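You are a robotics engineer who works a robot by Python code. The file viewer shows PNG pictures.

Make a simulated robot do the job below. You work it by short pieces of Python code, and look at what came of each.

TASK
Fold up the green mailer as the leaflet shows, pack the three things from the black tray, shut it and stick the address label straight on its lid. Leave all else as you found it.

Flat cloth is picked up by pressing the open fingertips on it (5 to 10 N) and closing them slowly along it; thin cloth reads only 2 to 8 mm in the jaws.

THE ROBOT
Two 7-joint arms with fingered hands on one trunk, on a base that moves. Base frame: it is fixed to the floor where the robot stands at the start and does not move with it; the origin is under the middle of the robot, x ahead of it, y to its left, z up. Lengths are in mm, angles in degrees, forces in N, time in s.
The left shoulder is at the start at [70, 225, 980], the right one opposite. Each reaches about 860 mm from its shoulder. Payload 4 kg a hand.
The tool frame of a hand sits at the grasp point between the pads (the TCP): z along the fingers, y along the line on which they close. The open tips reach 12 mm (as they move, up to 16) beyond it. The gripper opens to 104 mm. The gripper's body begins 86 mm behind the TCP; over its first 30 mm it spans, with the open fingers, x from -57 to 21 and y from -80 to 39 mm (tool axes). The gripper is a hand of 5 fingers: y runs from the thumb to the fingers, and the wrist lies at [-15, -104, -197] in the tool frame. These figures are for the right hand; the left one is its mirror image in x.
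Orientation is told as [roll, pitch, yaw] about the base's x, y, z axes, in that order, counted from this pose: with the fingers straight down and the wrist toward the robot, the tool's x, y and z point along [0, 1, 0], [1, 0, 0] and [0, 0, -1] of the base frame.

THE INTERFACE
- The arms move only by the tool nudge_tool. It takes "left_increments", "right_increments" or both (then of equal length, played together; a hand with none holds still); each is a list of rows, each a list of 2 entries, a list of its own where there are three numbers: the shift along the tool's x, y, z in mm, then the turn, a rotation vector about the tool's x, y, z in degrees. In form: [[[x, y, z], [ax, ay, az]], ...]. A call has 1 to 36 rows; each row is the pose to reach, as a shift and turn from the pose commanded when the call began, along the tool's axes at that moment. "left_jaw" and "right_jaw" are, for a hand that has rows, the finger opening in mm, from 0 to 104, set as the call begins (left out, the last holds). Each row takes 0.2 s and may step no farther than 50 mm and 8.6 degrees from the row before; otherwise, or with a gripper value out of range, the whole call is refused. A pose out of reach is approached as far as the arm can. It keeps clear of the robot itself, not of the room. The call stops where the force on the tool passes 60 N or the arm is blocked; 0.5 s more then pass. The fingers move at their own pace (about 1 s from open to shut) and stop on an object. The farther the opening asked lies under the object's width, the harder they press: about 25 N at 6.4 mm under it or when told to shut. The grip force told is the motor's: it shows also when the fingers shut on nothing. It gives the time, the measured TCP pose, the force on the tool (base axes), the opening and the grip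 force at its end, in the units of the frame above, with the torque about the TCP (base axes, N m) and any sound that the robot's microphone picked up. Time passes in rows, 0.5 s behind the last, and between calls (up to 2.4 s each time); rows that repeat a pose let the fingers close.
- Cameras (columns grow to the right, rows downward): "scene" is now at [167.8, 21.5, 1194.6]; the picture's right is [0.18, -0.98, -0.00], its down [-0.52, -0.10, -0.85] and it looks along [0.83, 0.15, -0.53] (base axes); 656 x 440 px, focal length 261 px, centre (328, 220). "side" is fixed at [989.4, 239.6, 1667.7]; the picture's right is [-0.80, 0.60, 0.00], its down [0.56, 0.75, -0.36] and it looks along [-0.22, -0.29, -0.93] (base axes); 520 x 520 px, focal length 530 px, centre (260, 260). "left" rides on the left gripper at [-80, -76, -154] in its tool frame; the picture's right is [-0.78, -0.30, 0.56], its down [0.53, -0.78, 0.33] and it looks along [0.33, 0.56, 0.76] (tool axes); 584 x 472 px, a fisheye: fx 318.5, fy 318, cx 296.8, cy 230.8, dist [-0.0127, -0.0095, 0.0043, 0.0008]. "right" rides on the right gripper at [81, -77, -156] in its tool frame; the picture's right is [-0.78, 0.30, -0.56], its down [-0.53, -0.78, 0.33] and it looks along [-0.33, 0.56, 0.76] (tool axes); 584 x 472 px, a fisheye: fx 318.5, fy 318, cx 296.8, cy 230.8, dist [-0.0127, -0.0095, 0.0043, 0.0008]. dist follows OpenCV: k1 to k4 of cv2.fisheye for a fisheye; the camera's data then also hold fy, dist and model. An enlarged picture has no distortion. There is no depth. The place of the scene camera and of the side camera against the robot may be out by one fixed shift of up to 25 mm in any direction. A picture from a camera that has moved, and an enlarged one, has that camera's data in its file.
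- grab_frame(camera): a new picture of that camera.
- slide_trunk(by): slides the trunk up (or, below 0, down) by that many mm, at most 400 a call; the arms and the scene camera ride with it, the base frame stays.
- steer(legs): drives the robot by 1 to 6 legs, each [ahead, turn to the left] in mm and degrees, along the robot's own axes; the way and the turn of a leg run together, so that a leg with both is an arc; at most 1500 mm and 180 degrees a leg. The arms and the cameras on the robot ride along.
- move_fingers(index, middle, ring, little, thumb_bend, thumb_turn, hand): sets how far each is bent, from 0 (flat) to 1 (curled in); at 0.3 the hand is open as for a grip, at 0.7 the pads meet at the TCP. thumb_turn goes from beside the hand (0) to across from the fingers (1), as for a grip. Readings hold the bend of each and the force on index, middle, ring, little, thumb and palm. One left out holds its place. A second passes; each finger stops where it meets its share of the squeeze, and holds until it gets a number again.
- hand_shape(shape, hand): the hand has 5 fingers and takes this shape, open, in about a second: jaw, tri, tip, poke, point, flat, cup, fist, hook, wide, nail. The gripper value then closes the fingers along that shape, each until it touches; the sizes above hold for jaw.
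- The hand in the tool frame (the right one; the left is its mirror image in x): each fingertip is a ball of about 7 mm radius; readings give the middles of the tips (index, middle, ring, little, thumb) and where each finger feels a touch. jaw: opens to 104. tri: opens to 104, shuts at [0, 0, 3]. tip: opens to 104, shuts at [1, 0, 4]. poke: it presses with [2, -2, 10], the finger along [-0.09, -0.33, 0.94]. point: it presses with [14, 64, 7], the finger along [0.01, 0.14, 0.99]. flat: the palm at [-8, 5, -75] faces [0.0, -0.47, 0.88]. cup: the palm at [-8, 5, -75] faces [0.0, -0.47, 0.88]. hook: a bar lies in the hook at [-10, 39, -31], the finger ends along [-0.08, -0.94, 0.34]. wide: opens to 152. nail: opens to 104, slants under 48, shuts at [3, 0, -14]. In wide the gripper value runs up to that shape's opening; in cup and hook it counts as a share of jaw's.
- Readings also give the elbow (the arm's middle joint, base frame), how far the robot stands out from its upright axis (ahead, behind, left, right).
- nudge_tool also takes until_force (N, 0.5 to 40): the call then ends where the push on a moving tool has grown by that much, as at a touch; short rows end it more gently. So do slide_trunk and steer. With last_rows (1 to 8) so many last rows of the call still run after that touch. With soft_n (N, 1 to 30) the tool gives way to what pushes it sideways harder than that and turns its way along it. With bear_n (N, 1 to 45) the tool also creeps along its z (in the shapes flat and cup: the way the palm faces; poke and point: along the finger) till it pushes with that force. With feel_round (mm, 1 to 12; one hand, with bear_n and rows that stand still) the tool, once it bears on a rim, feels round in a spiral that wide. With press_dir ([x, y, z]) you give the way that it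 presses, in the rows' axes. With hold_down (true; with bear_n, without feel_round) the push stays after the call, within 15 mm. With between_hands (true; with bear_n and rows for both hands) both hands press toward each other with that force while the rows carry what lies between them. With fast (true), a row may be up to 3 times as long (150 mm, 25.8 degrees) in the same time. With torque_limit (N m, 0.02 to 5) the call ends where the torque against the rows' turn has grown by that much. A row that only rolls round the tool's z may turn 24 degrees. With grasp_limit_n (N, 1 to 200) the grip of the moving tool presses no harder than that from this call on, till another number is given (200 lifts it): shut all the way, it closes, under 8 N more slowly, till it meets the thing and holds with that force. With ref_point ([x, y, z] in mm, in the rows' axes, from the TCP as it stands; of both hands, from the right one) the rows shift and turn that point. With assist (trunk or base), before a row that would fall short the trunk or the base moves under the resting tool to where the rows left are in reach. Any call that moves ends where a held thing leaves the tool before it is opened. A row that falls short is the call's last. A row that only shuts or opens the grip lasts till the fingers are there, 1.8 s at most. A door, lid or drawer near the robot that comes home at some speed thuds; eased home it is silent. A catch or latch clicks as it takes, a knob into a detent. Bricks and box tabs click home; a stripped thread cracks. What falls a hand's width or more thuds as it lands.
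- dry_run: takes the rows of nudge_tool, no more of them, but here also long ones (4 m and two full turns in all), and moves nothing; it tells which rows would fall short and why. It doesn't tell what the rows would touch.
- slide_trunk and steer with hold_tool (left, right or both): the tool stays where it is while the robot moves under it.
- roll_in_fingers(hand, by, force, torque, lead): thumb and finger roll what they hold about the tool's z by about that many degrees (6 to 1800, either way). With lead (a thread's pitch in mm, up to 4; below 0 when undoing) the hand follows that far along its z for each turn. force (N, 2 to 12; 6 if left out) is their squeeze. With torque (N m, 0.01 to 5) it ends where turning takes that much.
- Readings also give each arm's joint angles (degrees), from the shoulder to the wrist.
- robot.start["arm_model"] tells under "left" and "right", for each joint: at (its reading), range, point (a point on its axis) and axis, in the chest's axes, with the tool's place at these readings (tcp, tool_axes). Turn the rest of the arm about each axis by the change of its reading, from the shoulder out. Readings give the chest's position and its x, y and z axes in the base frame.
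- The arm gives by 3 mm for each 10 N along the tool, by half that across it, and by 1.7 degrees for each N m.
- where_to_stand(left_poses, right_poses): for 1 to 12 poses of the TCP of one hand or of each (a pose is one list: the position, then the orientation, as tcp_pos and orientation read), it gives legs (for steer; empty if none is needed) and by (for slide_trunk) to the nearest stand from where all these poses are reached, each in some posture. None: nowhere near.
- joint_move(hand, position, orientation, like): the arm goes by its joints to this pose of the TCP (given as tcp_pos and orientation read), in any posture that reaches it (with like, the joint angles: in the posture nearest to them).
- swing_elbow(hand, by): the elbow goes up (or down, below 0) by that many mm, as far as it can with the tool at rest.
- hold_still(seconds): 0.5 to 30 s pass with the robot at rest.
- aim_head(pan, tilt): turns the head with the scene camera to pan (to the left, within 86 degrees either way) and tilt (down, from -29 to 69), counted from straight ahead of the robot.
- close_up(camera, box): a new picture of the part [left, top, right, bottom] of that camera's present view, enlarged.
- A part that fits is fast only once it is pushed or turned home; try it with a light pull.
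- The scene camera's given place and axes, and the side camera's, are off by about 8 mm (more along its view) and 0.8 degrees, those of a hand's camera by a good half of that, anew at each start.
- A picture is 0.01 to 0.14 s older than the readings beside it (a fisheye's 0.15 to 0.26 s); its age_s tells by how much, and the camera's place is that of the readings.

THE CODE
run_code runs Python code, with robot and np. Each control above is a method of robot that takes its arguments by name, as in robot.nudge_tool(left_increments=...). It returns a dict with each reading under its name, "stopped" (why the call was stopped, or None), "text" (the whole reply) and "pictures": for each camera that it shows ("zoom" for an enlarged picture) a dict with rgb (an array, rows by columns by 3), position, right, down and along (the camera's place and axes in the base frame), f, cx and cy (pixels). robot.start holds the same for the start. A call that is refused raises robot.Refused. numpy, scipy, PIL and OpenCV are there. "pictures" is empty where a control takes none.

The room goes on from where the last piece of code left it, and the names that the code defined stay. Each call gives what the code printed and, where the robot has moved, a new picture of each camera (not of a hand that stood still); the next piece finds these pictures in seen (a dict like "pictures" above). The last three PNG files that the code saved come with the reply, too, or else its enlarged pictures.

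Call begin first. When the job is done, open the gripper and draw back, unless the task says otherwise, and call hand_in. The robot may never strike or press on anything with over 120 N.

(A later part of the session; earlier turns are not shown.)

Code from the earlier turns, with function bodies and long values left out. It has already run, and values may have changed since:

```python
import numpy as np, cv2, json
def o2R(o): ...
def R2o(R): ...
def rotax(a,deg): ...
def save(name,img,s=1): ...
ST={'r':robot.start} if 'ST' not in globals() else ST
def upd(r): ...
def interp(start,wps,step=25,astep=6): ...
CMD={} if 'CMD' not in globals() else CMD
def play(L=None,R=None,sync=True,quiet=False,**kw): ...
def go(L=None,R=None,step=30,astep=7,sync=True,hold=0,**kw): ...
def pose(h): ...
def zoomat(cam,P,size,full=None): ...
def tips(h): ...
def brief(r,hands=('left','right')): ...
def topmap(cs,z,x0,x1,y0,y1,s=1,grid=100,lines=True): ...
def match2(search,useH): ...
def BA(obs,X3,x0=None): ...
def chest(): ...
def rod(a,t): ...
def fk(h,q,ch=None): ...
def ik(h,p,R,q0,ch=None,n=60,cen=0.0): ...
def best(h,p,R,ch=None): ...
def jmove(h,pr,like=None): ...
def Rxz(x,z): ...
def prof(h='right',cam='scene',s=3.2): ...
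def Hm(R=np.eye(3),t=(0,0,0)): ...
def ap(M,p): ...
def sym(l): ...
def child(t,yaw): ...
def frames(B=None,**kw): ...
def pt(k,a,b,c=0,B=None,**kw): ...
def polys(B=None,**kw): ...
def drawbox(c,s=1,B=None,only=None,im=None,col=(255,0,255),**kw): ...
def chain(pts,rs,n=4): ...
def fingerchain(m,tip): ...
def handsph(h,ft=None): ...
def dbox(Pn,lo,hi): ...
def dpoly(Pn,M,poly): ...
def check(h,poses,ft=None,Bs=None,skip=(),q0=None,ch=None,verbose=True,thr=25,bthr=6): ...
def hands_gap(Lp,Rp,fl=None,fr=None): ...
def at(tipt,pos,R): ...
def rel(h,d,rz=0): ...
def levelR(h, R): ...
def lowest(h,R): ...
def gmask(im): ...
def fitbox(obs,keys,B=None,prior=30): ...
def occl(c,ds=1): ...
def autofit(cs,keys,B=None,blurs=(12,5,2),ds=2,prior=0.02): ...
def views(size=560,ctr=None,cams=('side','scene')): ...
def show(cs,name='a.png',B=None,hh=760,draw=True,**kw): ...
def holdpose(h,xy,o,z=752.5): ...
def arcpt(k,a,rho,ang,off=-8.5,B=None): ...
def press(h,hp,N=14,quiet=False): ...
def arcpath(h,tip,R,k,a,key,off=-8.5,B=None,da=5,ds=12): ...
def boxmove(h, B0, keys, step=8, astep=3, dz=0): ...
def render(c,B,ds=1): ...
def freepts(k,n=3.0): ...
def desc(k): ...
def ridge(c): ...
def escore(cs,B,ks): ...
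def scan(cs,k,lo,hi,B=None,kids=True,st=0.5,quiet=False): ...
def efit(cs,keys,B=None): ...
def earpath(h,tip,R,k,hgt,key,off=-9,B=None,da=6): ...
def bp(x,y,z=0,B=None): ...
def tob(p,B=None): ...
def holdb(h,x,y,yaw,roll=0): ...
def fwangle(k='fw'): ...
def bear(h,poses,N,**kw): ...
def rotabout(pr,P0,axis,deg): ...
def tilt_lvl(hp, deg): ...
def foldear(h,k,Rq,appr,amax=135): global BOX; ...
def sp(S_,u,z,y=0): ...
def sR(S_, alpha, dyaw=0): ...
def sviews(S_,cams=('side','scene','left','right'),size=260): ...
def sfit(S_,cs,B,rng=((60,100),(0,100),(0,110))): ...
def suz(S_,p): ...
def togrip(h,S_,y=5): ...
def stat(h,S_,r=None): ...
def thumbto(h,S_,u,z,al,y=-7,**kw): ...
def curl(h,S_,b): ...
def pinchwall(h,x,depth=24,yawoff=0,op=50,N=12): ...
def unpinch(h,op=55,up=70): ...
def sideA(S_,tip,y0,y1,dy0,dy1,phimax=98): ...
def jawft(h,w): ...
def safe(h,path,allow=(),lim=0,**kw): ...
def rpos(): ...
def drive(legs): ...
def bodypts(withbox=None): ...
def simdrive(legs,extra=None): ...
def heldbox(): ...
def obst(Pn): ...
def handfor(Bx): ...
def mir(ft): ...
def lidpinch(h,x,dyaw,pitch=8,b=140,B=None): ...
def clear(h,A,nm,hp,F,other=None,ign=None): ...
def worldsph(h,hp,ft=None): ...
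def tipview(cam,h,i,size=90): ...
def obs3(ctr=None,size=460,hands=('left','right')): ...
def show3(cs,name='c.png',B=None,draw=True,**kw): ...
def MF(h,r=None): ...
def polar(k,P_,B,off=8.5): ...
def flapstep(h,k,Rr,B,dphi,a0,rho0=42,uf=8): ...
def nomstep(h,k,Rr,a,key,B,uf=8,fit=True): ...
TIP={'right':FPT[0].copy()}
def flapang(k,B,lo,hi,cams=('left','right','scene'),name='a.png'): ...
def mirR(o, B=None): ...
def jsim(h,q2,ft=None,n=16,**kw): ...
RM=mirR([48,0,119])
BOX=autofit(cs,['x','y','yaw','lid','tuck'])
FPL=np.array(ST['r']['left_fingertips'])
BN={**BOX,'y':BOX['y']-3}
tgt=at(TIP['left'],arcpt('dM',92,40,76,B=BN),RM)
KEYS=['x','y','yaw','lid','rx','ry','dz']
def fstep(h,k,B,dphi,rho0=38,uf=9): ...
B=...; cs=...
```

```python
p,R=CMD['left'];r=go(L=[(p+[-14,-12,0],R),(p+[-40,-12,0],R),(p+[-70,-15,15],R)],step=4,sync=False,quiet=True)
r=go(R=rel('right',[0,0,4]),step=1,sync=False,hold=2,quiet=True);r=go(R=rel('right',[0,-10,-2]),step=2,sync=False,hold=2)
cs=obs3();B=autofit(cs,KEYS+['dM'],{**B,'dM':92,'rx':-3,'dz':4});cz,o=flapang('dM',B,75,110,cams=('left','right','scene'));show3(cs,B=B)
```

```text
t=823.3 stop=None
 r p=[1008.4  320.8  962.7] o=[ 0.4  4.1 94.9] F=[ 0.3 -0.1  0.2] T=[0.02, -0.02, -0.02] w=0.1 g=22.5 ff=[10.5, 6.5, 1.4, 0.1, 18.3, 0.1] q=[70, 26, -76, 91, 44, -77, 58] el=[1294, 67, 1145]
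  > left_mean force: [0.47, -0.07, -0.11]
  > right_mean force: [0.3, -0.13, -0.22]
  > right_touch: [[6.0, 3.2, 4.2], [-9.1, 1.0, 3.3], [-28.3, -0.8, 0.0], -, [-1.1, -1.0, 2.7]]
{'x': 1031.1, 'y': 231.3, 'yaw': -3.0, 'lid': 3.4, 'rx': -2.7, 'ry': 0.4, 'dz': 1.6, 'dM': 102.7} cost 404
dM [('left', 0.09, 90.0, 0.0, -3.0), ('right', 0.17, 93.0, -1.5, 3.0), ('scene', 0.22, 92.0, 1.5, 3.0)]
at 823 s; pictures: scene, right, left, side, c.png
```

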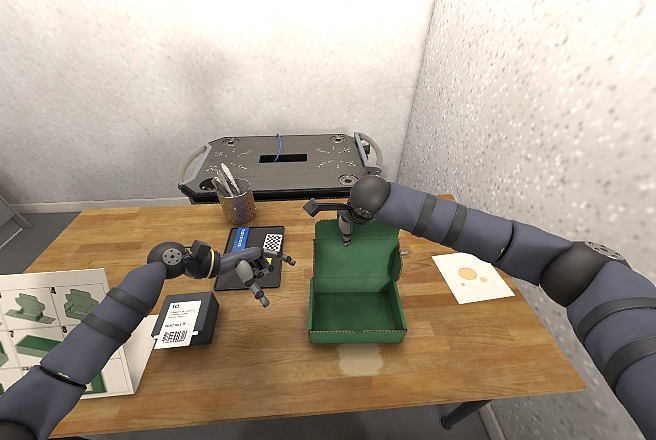

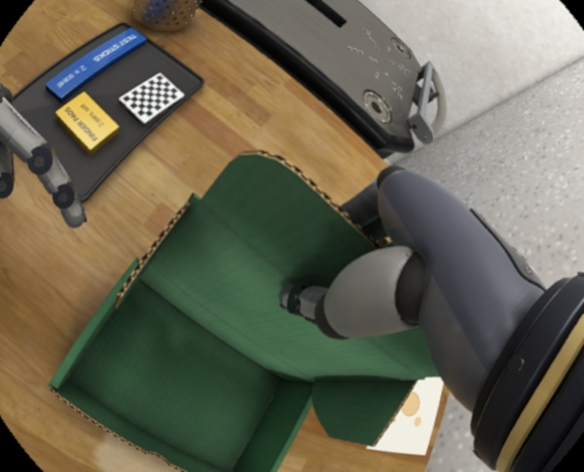

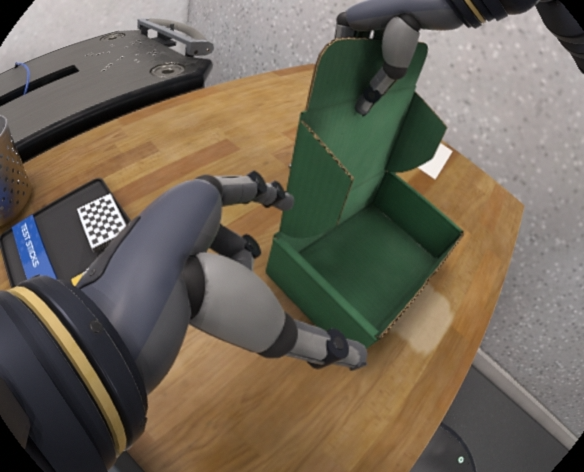

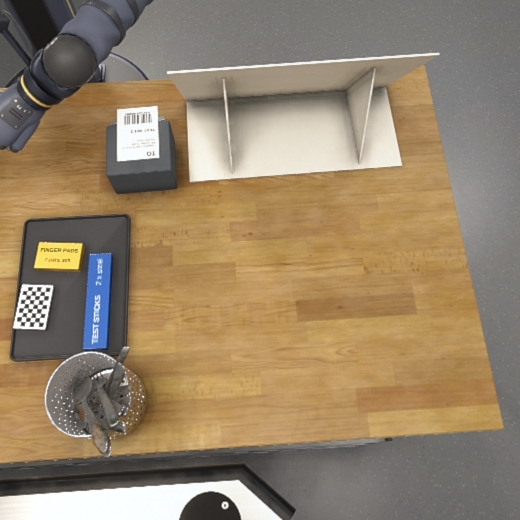

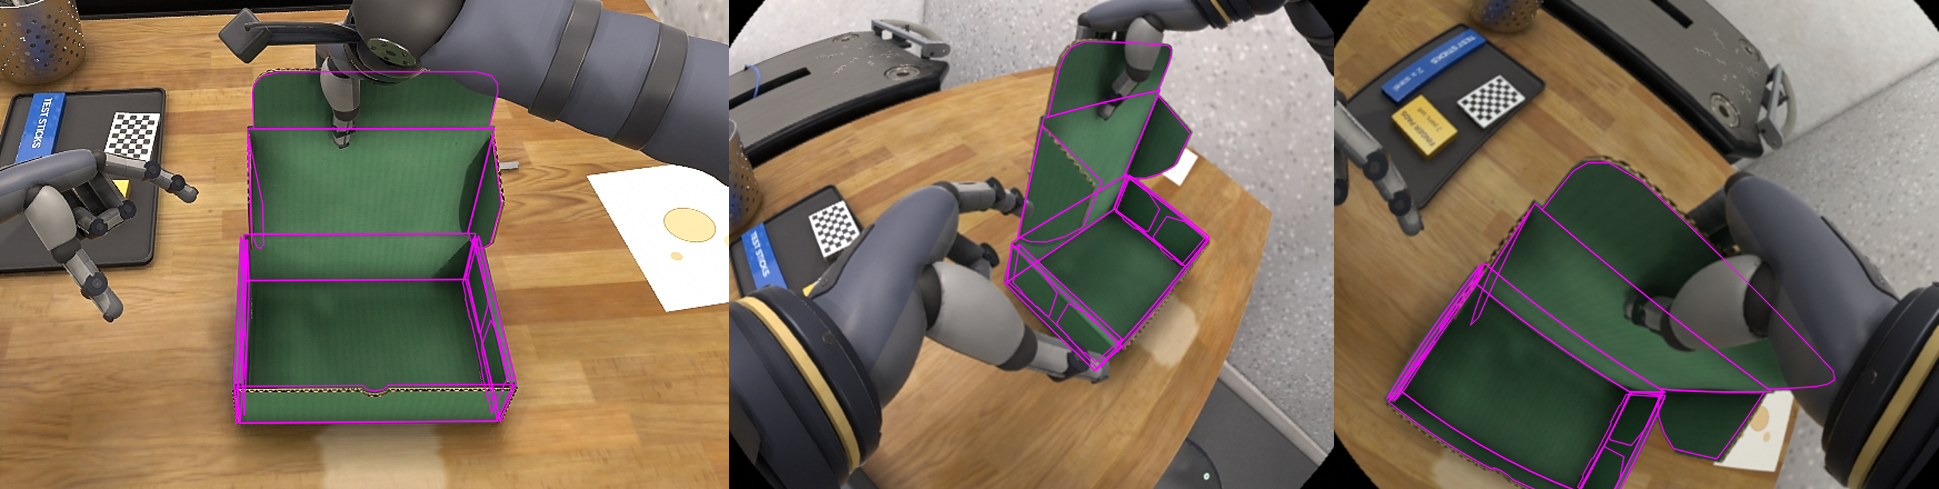

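```python
r=play(R=[CMD['right']]*6,right_jaw=40,sync=False,quiet=True)
r=go(R=rel('right',[0,-2,46]),step=8,sync=False,until_force=4,quiet=True)
BOX={**B,'dM':92,'rx':0,'ry':0,'dz':0}
cs=obs3();BOX=autofit(cs,['x','y','yaw','lid','tuck'],blurs=(6,2));show3(cs)
def tuckpath(key,x=25,rho=42,dyaw=6,n=None):
    pl=[];Bs=[]
    for k0,k1 in zip(key[:-1],key[1:]):
        k0,k1=np.array(k0,float),np.array(k1,float);m=int(np.abs(k1-k0).max()/3)+1
        for t in np.arange(1,m+1)/m:
            ps,th,pi=k0+(k1-k0)*t;Bx={**BOX,'tuck':ps,'lid':th}
            R=rotax([0,0,1],BOX['yaw']+90)@rotax([0,1,0],pi+1e-9)@o2R([0,0,dyaw])
            pl.append(at([0,0,3],pt('tuck',x,rho,0,Bx),R));Bs.append(Bx)
    return pl,Bs
for key in ([(0,2,4),(12,2,-20),(40,4,-42),(104,2,-80)],[(0,2,4),(12,2,-20),(40,0,-38),(104,-15,-62)]):
    pl,Bs=tuckpath(key);check('right',pl,ft=jawft('right',3),Bs=Bs,thr=60,skip=('tuck',));print(pl[-1][0],R2o(pl[-1][1]))
HLw=at(FPL[0],sp('M',3.2,71.5+1.3+7,-40),mirR([40,5,125]));check('left',[HLw],thr=60);print(hands_gap([HLw],pl,None,jawft('right',3)))
```

```text
{'x': 1032.6, 'y': 233.4, 'yaw': -3.2, 'lid': 0.1, 'tuck': 2.8} cost 361
right rows 41 min joint margin 22 at 18 [30, 35, -55, 122, -25, -69, 64] ik err 0.0 at 3
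  
[1059.7  270.6  958.7] [-30.7 -78.4 117.9]
right rows 41 min joint margin 24 at 18 [36, 36, -57, 120, -17, -71, 64] ik err 0.0 at 3
  
[1062.1  312.1  964.5] [-11.1 -61.4  99.4]
left rows 1 min joint margin 48 at 0 [21, 36, -41, 96, 78, -55, 5] ik err 0.0 at 0
  eFM-index 5@0; iM-index 1@0; sM-index 1@0; tM-index 1@0
(124, 40, 'index', 'cam')
at 828 s; pictures: scene, right, side, c.png
```

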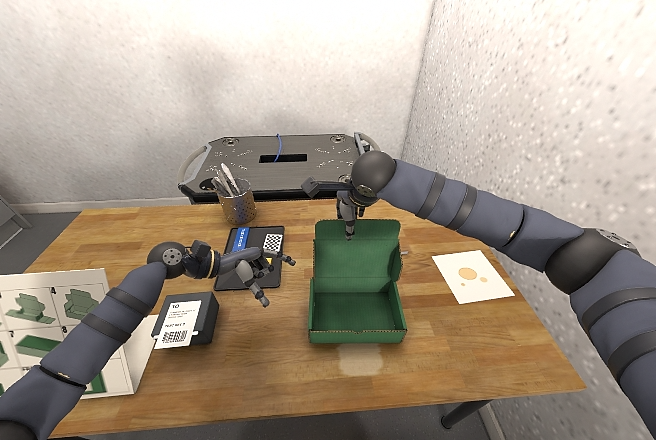

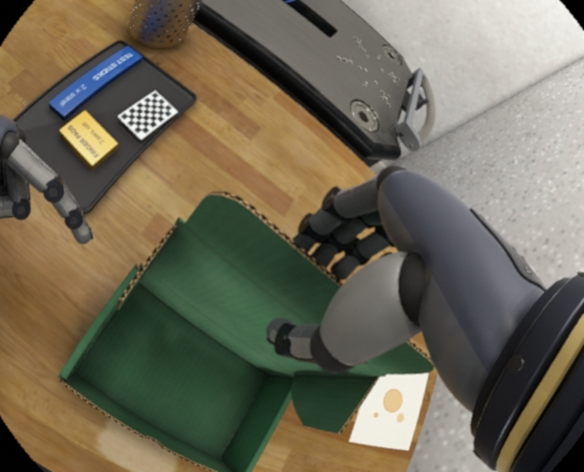

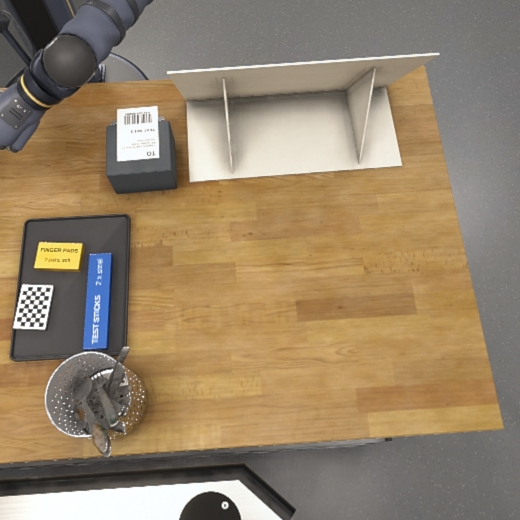

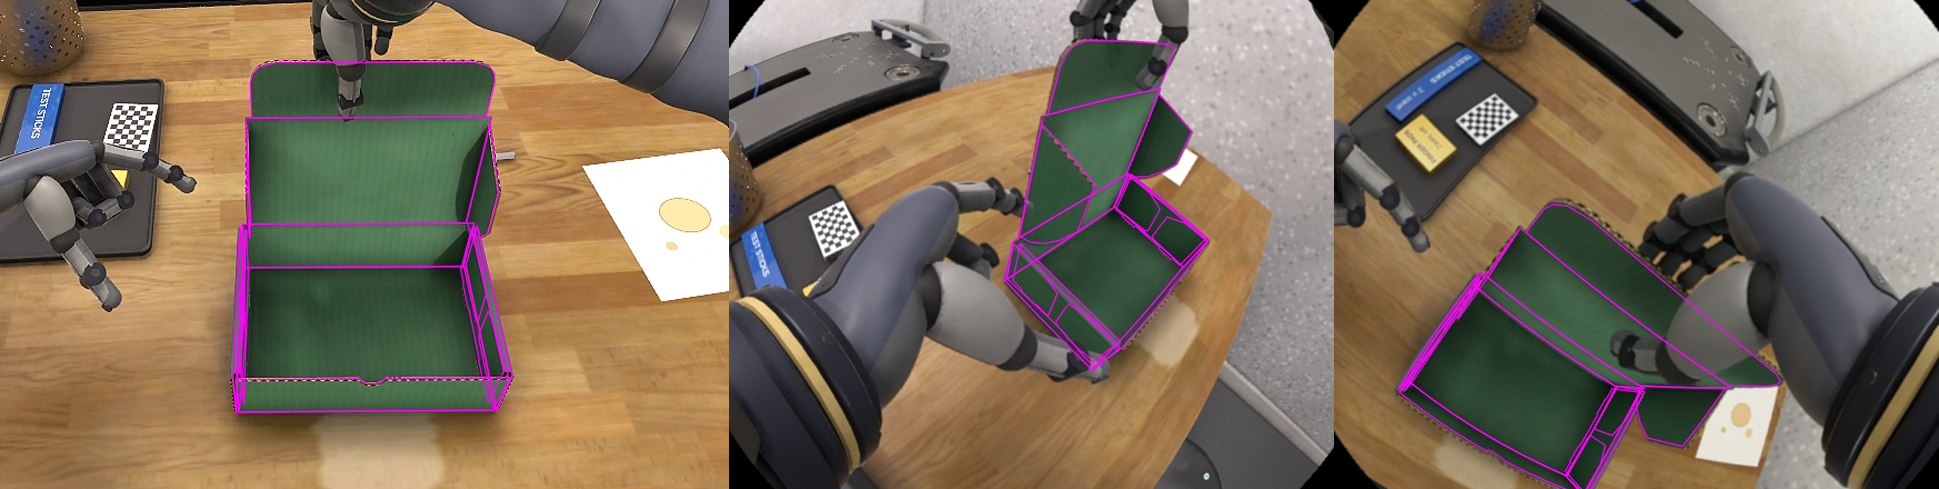

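```python
FPL=np.array(ST['r']['left_fingertips']);Rw=mirR([35,5,125]);tw=sp('M',3.2,71.5+1.3+7,-35)
path=interp(pose('left'),[at(FPL[0],tw+[-15,0,45],Rw),at(FPL[0],tw+[0,0,14],Rw)],12,4);safe('left',path,thr=60);play(L=path,quiet=True)
z1=zoomat('scene',tw,130);z2=zoomat('left',tw,130);z3=zoomat('right',tw,130)
r=go(L=rel('left',[0,0,-22]),step=1.5,sync=False,until_force=3.5)
print(suz('M',tips('left')[0]))
R=rotax([0,0,1],BOX['yaw']+90)@rotax([0,1,0],4)@o2R([0,0,6]);g=at([0,0,3],pt('tuck',10,42,0),R)
r=go(R=g,step=8,until_force=4,quiet=True);r=play(R=[CMD['right']]*8,right_jaw=0,sync=False,grasp_limit_n=22)
cs=obs3();B=autofit(cs,['x','y','yaw','lid','tuck'],blurs=(6,2));show3(cs,B=B)
```

```text
left rows 11 min joint margin 40 at 7 [27, 42, -44, 104, 76, -57, 14] ik err 0.0 at 0
  
t=833.9 stop=stopped in row 14 (left hand): the force on the tool changed by as much as was asked; the commanded pose now lies on the row's line, as far along as the tool got
 l p=[867.8 161.2 828.1] o=[-35.1   4.7  54.9] F=[-0.7  0.5  1.6] T=[0.09, -0.15, 0.07] w=103.1 g=1.3 ff=[2.2, 0.0, 0.0, 0.0, 0.0, 0.1] q=[22, 36, -42, 98, 72, -56, 8] el=[528, -90, 997]
  > left_touch: [[-11.2, 69.4, 5.8], -, -, -, -]
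  > stopped in row 14 (left hand): the force on the tool changed by as much as was asked; the commanded pose now lies on the row's line, as far along as the tool got
[[  2.4  79.5 -34.3]]
t=839.5 stop=None
 r p=[1046.3  319.2 1010.7] o=[ 0.2  4.  93. ] F=[0.6 0.5 0.5] T=[0.01, 0.01, 0.16] w=0.0 g=22.8 ff=[9.3, 6.2, 4.6, 0.1, 19.9, 0.0] q=[72, 31, -72, 95, 49, -81, 56] el=[1319, 59, 1162]
  > left_mean force: [-0.67, 0.05, 1.65]
  > left_touch: [[-10.6, 68.9, 5.2], -, -, -, -]
  > right_mean force: [0.24, -0.15, -0.1]
  > right_touch: [[6.0, 1.2, 2.5], [-10.3, -1.6, 3.4], [-27.1, -2.9, 1.2], -, [-0.3, -2.6, 1.7]]
{'x': 1031.7, 'y': 232.0, 'yaw': -3.7, 'lid': -0.1, 'tuck': 6.2} cost 485
at 840 s; pictures: scene, right, left, side, c.png
```

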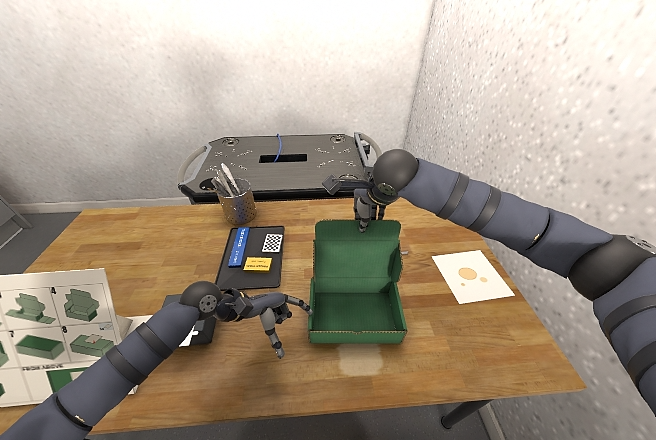

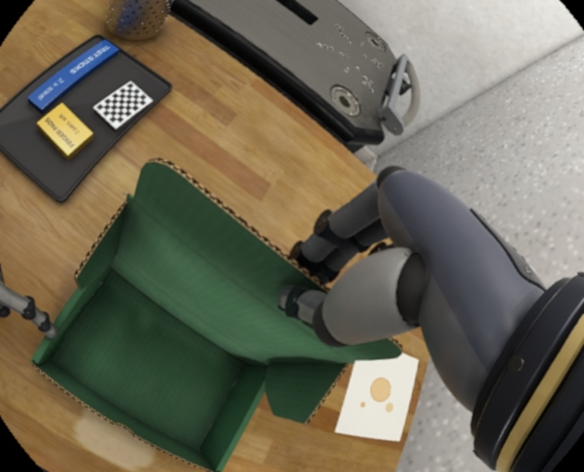

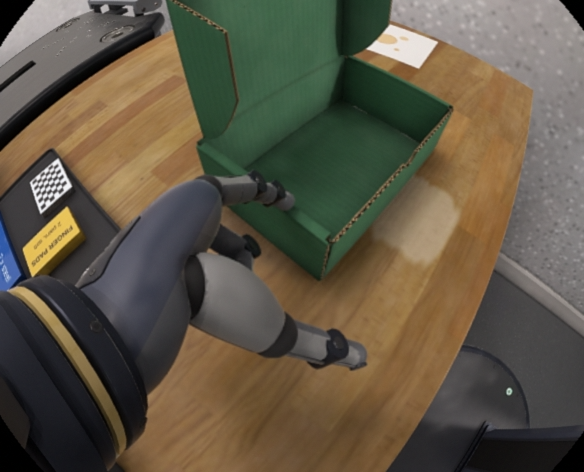

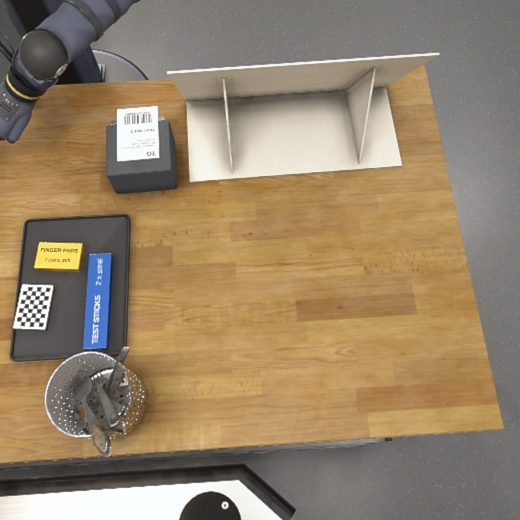

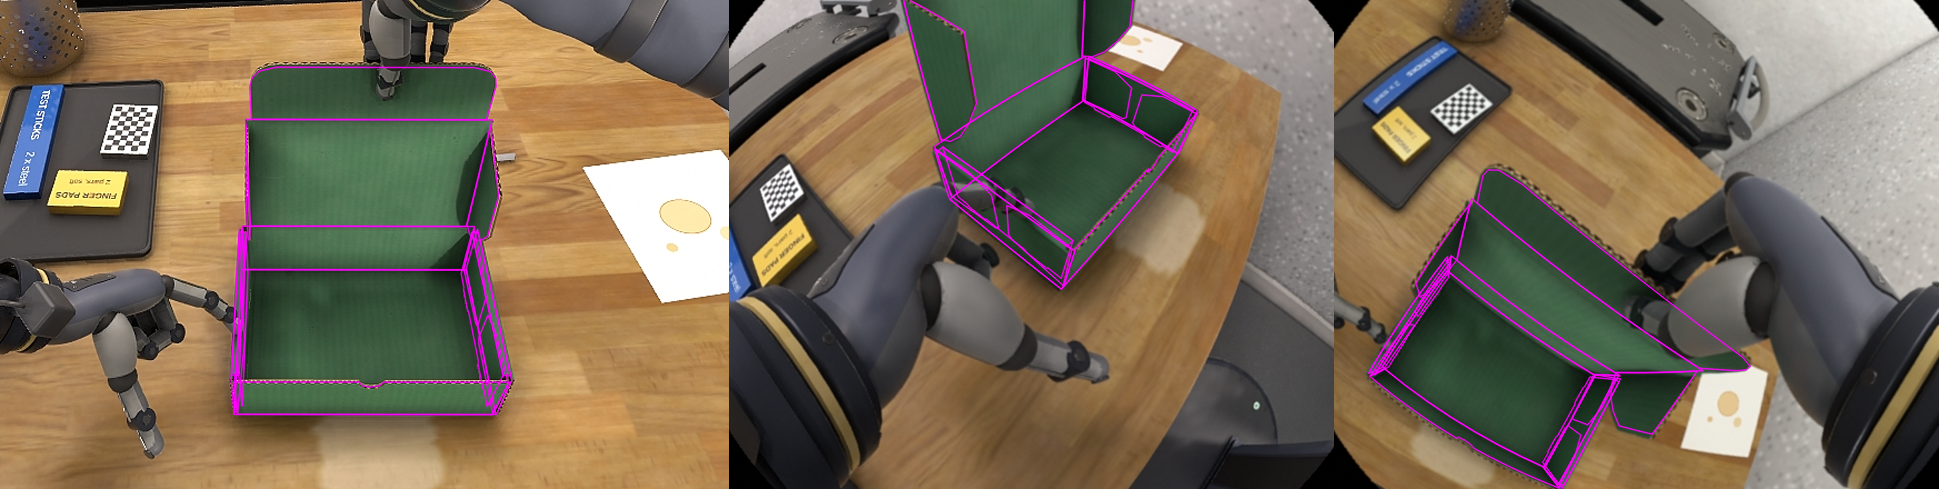

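```python
r=go(L=rel('left',[0,0,-2]),sync=False,hold=2,quiet=True);print(MF('left'))
pl,Bs=tuckpath([(4,0,4),(14,3,-20),(45,5,-44)],x=10)
r=play(R=pl+[pl[-1]]*2,sync=False,until_force=14);print(MF('left'),MF('right'))
cs=obs3();B=autofit(cs,['x','y','yaw','lid','tuck','rx'],{**Bs[-1]},blurs=(8,2));show3(cs,B=B)
```

```text
[-0.5 -0.7  3.2]
t=844.8 stop=None
 r p=[1046.   273.3 1005.4] o=[ -6.  -44.   95.7] F=[ 3.3 -3.1 10.9] T=[-0.15, -0.23, 0.29] w=0.0 g=21.9 ff=[9.5, 7.0, 5.6, 5.1, 24.1, 0.1] q=[55, 40, -86, 122, -24, -80, 86] el=[1362, -4, 1097]
  > left_mean force: [-0.74, 0.74, 2.83]
  > left_touch: [[-11.8, 69.7, 4.9], -, -, -, -]
  > right_mean force: [1.88, -4.09, 11.3]
  > right_touch: [[5.2, 2.4, 2.2], [-9.7, -1.0, 3.2], [-26.4, -1.5, -0.9], [-43.1, 0.2, -12.6], [-1.3, -2.7, 3.2]]
[-1.   0.2  2.8] [ 3.8 -2.4 11.3]
{'x': 1034.2, 'y': 229.3, 'yaw': -5.6, 'lid': 4.0, 'tuck': 32.3, 'rx': 2.1} cost 396
at 845 s; pictures: scene, right, side, c.png
```

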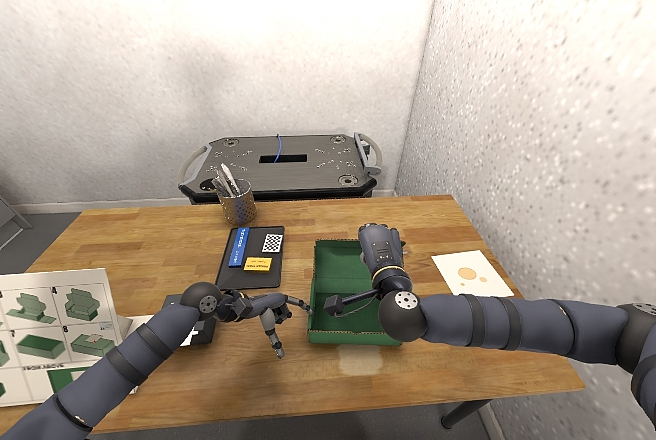

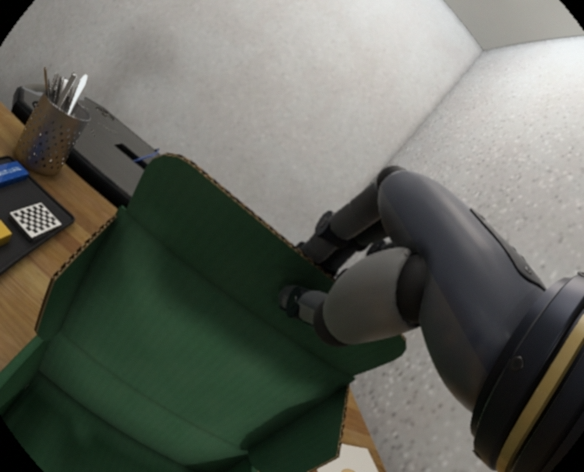

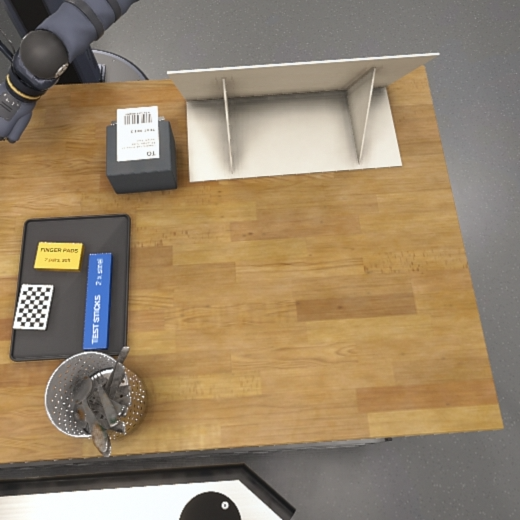

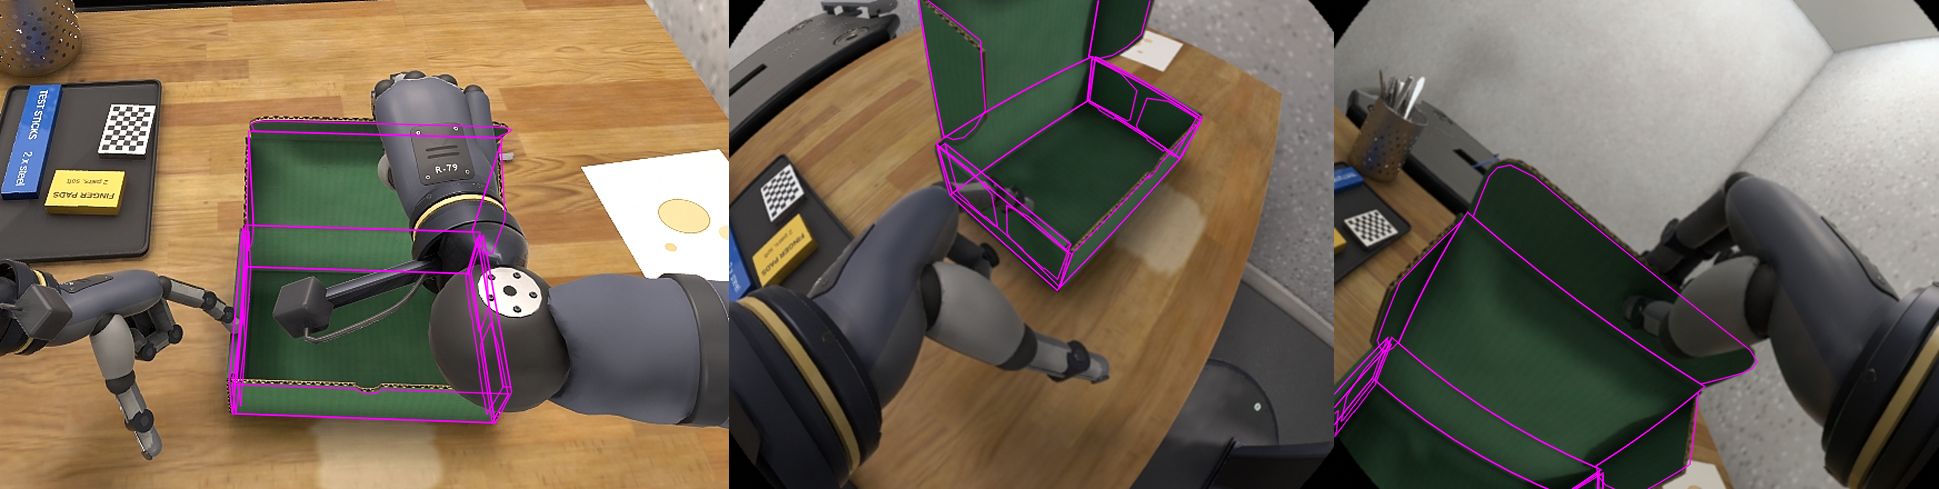

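```python
pl,Bs=tuckpath([(45,5,-44),(78,3,-66)],x=14)
r=play(R=pl+[pl[-1]]*2,sync=False,until_force=10);print(MF('left'),MF('right'))
cs=obs3();B=autofit(cs,['x','y','yaw','lid','tuck','rx'],{**B,'tuck':70},blurs=(8,2));B=efit(cs,['tuck','lid'],B);show3(cs,B=B)
```

```text
t=847.8 stop=None
 r p=[1045.1  266.7  982.2] o=[-13.4 -65.5 101.9] F=[-3.3 -1.2  7. ] T=[0.07, -0.16, 0.04] w=0.0 g=21.5 ff=[11.0, 8.8, 4.1, 0.5, 17.5, 0.0] q=[47, 38, -94, 111, -60, -82, 101] el=[1348, -27, 1056]
  > left_mean force: [0.05, -0.05, 3.11]
  > left_touch: [[-11.8, 69.8, 4.4], -, -, -, -]
  > right_mean force: [-3.14, 1.43, 7.88]
  > right_touch: [[5.1, 2.8, 4.0], [-11.0, 0.2, 4.4], [-28.0, -1.9, 0.1], [-41.9, -5.3, -11.8], [-1.6, -1.9, 2.4]]
[ 0.1 -0.   3.1] [-3.4 -0.5  7.9]
{'x': 1034.2, 'y': 226.1, 'yaw': -5.4, 'lid': 4.5, 'tuck': 69.9, 'rx': -2.1} cost 418
{'tuck': 65.6, 'lid': 6.3}
at 848 s; pictures: scene, right, side, c.png
```

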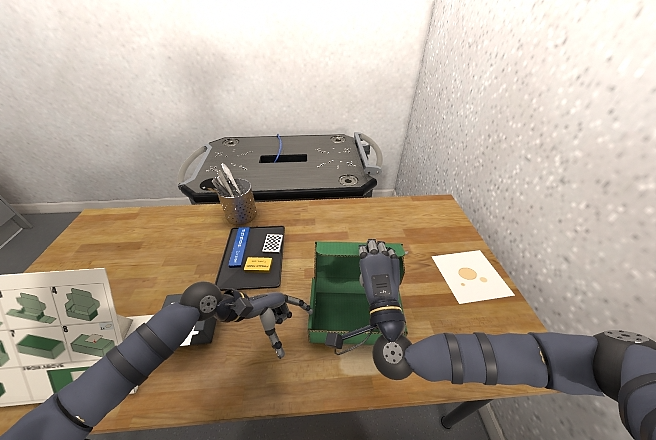

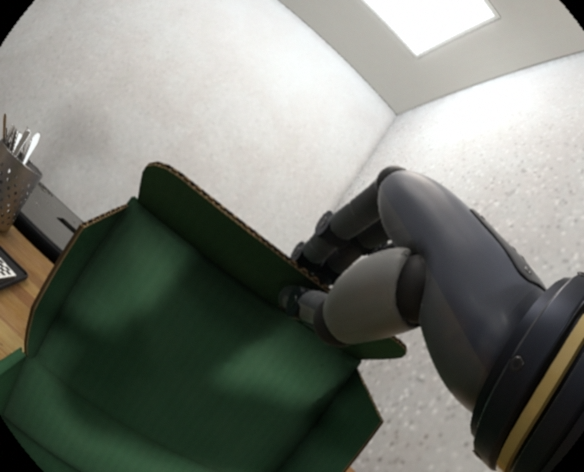

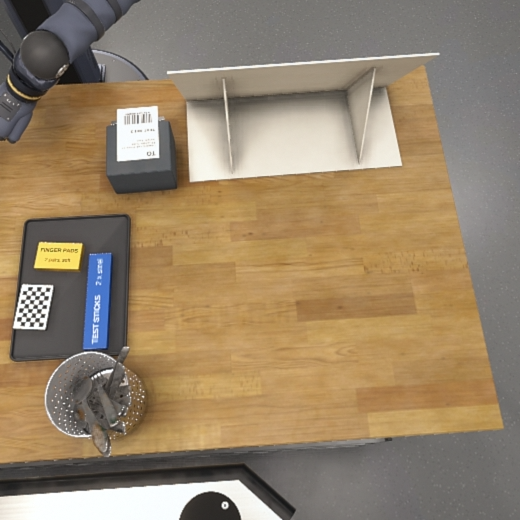

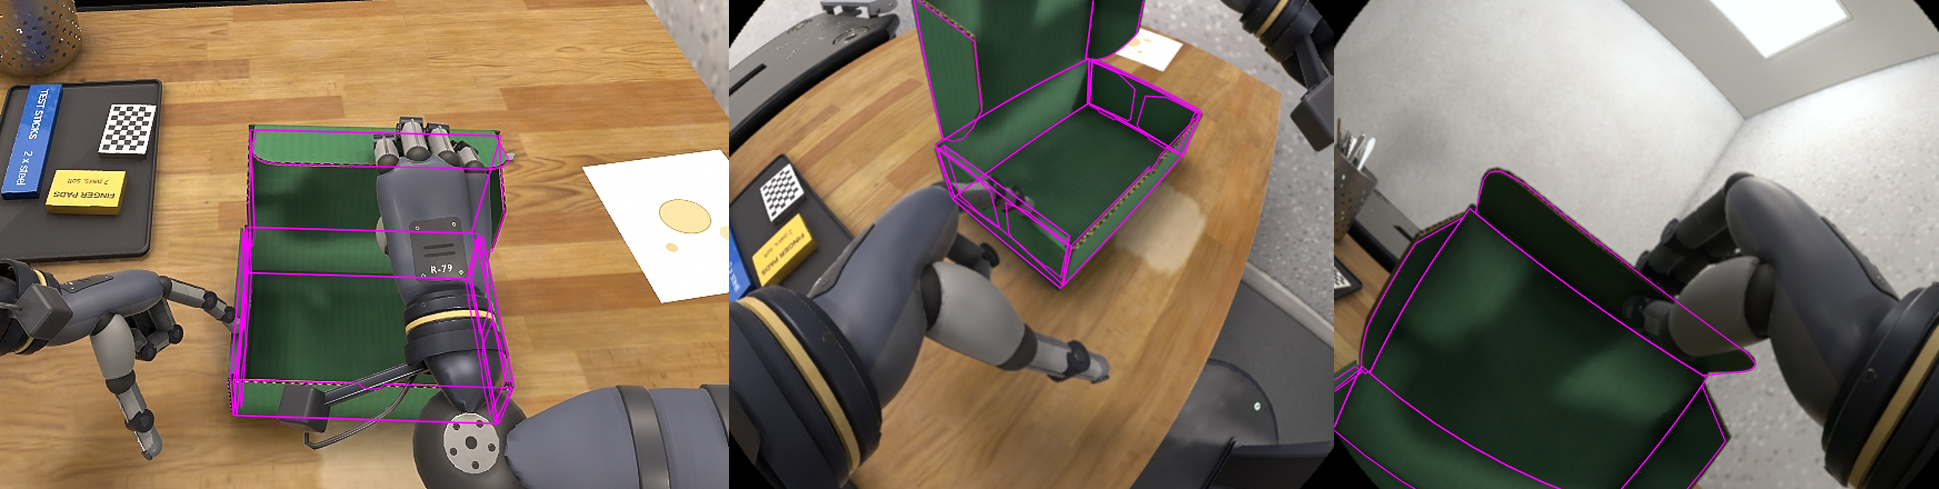

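```python
pl,Bs=tuckpath([(78,3,-66),(110,1,-86)],x=12)
safe('right',pl,Bs=Bs,skip=('tuck',),thr=60);print(hands_gap([pose('left')],pl))
r=play(R=pl+[pl[-1]]*2,sync=False,until_force=10);print(MF('left'),MF('right'))
cs=obs3();B=autofit(cs,['x','y','yaw','lid','tuck','rx'],{**B,'tuck':102},blurs=(8,2));B=efit(cs,['tuck','lid'],B);show3(cs,B=B)
```

```text
right rows 11 min joint margin 36 at 0 [34, 36, -79, 108, -68, -73, 98] ik err 0.0 at 6
  
(81, 10, 'thumb', 'cam')
t=850.6 stop=None
 r p=[1045.8  273.7  959. ] o=[-62.2 -83.  149.4] F=[-0.8 -0.8  8.9] T=[0.15, -0.15, -0.01] w=0.0 g=22.2 ff=[11.9, 10.3, 4.3, 0.1, 18.3, 0.1] q=[43, 30, -99, 88, -82, -92, 116] el=[1312, -20, 1025]
  > left_mean force: [-0.68, 0.42, 2.62]
  > left_touch: [[-11.6, 69.5, 4.1], -, -, -, -]
  > right_mean force: [-0.21, -0.32, 8.19]
  > right_touch: [[3.3, 2.0, 4.9], [-13.0, -0.3, 5.7], [-27.8, -0.8, 1.0], -, [-1.2, -2.9, 1.5]]
[-0.8 -0.   2.6] [ 0.  -0.4  8.2]
{'x': 1033.8, 'y': 225.3, 'yaw': -5.7, 'lid': 1.0, 'tuck': 107.0, 'rx': -3.1} cost 760
{'tuck': 103.1, 'lid': 2.1}
at 851 s; pictures: scene, right, side, c.png
```

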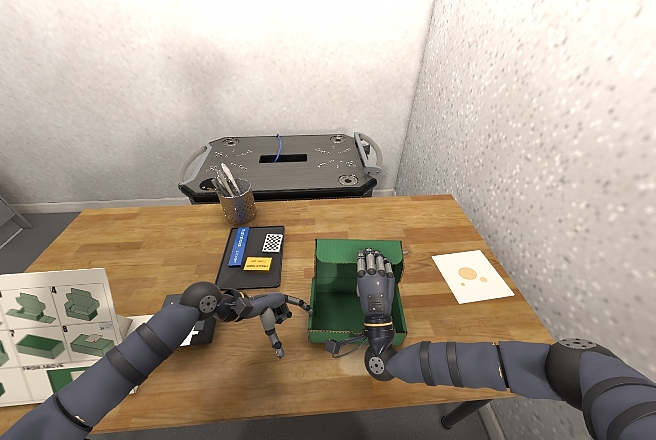

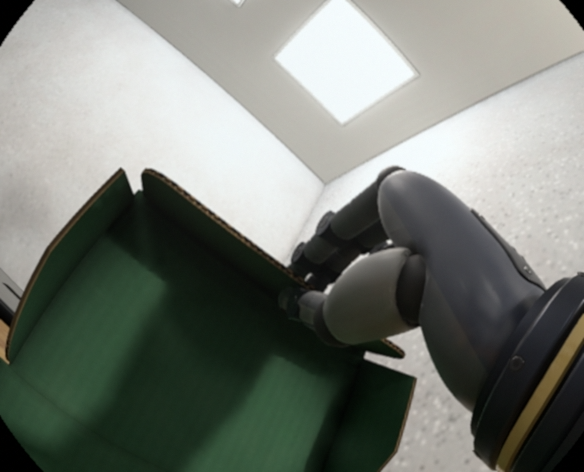

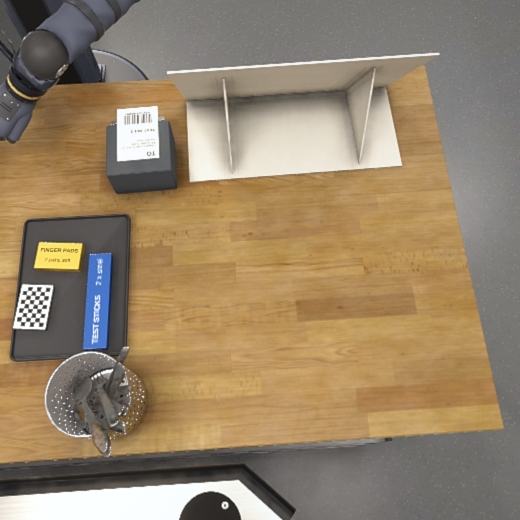

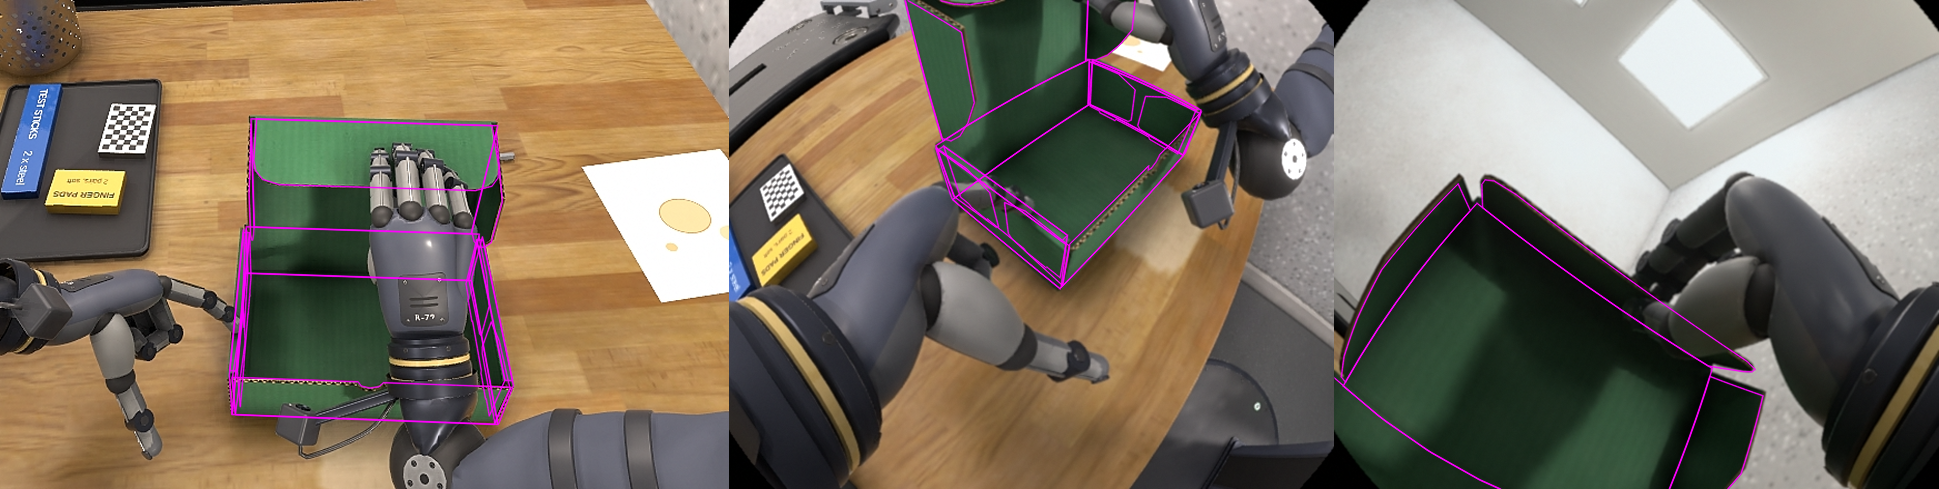

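```python
pl,Bs=tuckpath([(110,1,-86),(73,1,-70)],x=11)
r=play(R=pl+[pl[-1]]*2,sync=False,quiet=True);print(MF('right'))
r=play(R=[CMD['right']]*6,right_jaw=40,sync=False,quiet=True)
p,R=CMD['right'];r=go(R=[(p-R[:,2]*55,R)],step=10,sync=False,until_force=4,quiet=True)
r=go(L=rel('left',[-10,0,50]),step=8,sync=False,quiet=True)
cs=obs3();B=autofit(cs,['x','y','yaw','lid','tuck'],{**B,'tuck':72,'rx':0},blurs=(8,2));BOX=efit(cs,['tuck','lid','dP','dM'],B);show3(cs);brief(r)
```

```text
[0.1 0.  0.7]
{'x': 1034.1, 'y': 229.7, 'yaw': -5.0, 'lid': 0.5, 'tuck': 74.9} cost 700
{'tuck': 71.4, 'lid': -0.3, 'dP': 94.9, 'dM': 92.5}
t=860.8 stop=None
 l p=[858.5 160.4 875.6] o=[-35.    4.9  55. ] F=[0.  0.5 0. ] T=[0.02, 0.0, 0.01] w=102.8 g=0.1 ff=[0.0, 0.1, 0.1, 0.1, 0.1, 0.0] q=[24, 40, -40, 104, 73, -60, 13] el=[511, -88, 1014]
 r p=[1043.9  223.1 1001.1] o=[-16.8 -69.2 104.3] F=[ 1.1 -0.6 -0.2] T=[-0.0, 0.02, -0.01] w=38.3 g=0.1 ff=[0.1, 0.0, 0.0, 0.0, 0.0, 0.1] q=[44, 38, -96, 117, -67, -88, 97] el=[1353, -36, 1053]
at 861 s; pictures: scene, right, left, side, c.png
```

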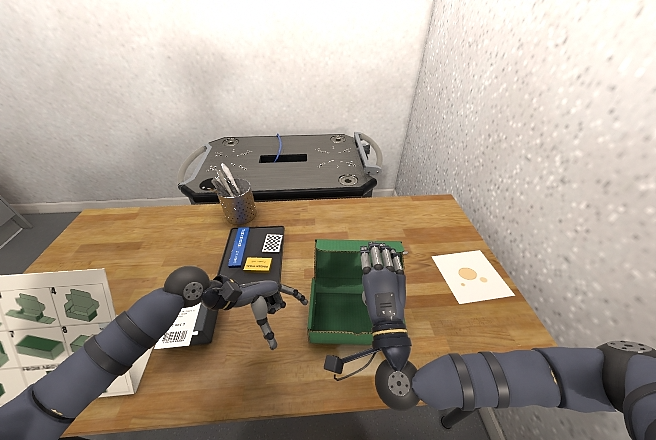

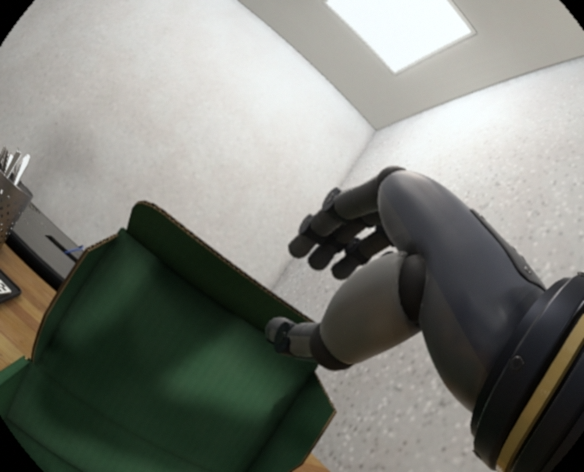

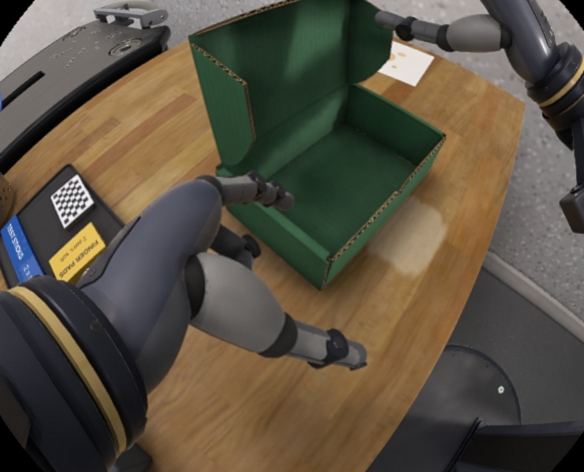

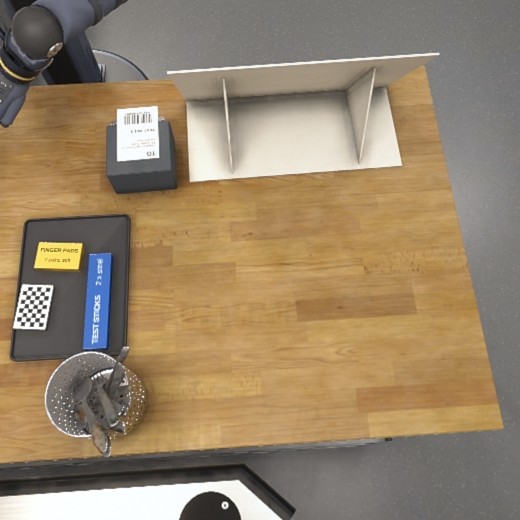

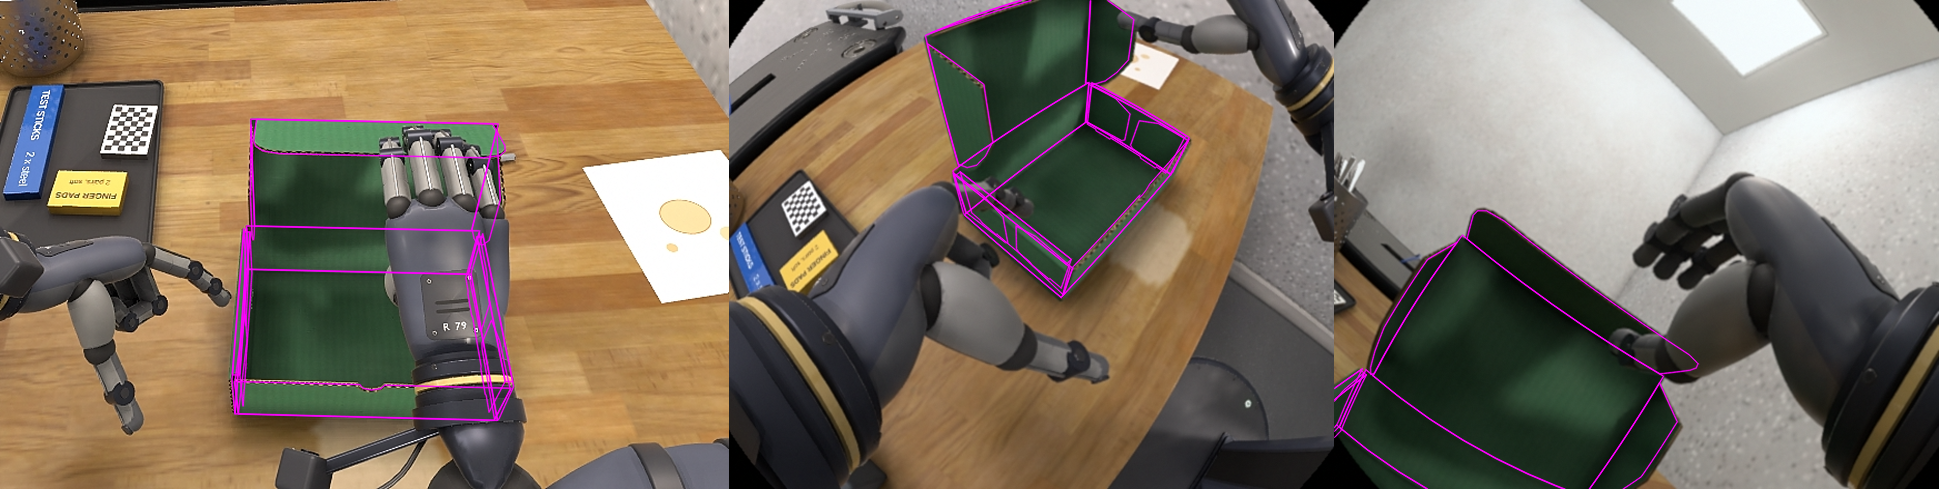

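```python
p,R=pose('right')
pR=interp((p,R),[(p+[60,-20,0],rotax([1,0,0],-20)@R),(np.array([1260,190,960.]),o2R([0,-15,110]))],25,6);safe('right',pR,thr=90)
play(R=pR,quiet=True)
pL=interp(pose('left'),[(np.array([830,180,950.]),o2R([-10,0,70]))],25,6);safe('left',pL,thr=70);play(L=pL,quiet=True)
upd(robot.hand_shape(shape='jaw',hand='left'))
pL=interp(pose('left'),[(np.array([720,380,930.]),o2R([0,0,80]))],25,6);safe('left',pL,thr=70);r=play(L=pL)
upd(robot.aim_head(pan=12,tilt=45))
TC=np.array([730,470,770.])
zs=zoomat('scene',TC,300);zl=zoomat('left',TC,300);zd=zoomat('side',TC,300)
save('a.png',np.hstack([topmap(c,775,600,850,320,620,s=2.1,grid=50,lines=False) for c in (zs,zl,zd)]))
```

```text
right rows 11 min joint margin 8 at 5 [13, 60, -47, 136, -25, -57, 73] ik err 0.0 at 10
  wall-arm 89@10
left rows 5 min joint margin 18 at 4 [40, 48, -54, 126, 42, -71, 49] ik err 0.0 at 4
  
left rows 10 min joint margin 22 at 0 [36, 44, -46, 122, 41, -74, 43] ik err 0.0 at 0
  
t=869.6 stop=None
 l p=[718.1 380.3 931.7] o=[ 0.2 -0.2 80.1] F=[ 0.7 -0.5  0.2] T=[0.01, 0.02, 0.0] w=97.7 g=0.0 ff=[0.0, 0.1, 0.0, 0.0, 0.0, 0.0] q=[48, 34, -42, 83, 39, -69, 22] el=[543, 11, 1069]
at 871 s; pictures: scene, right, left, side, a.png
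```

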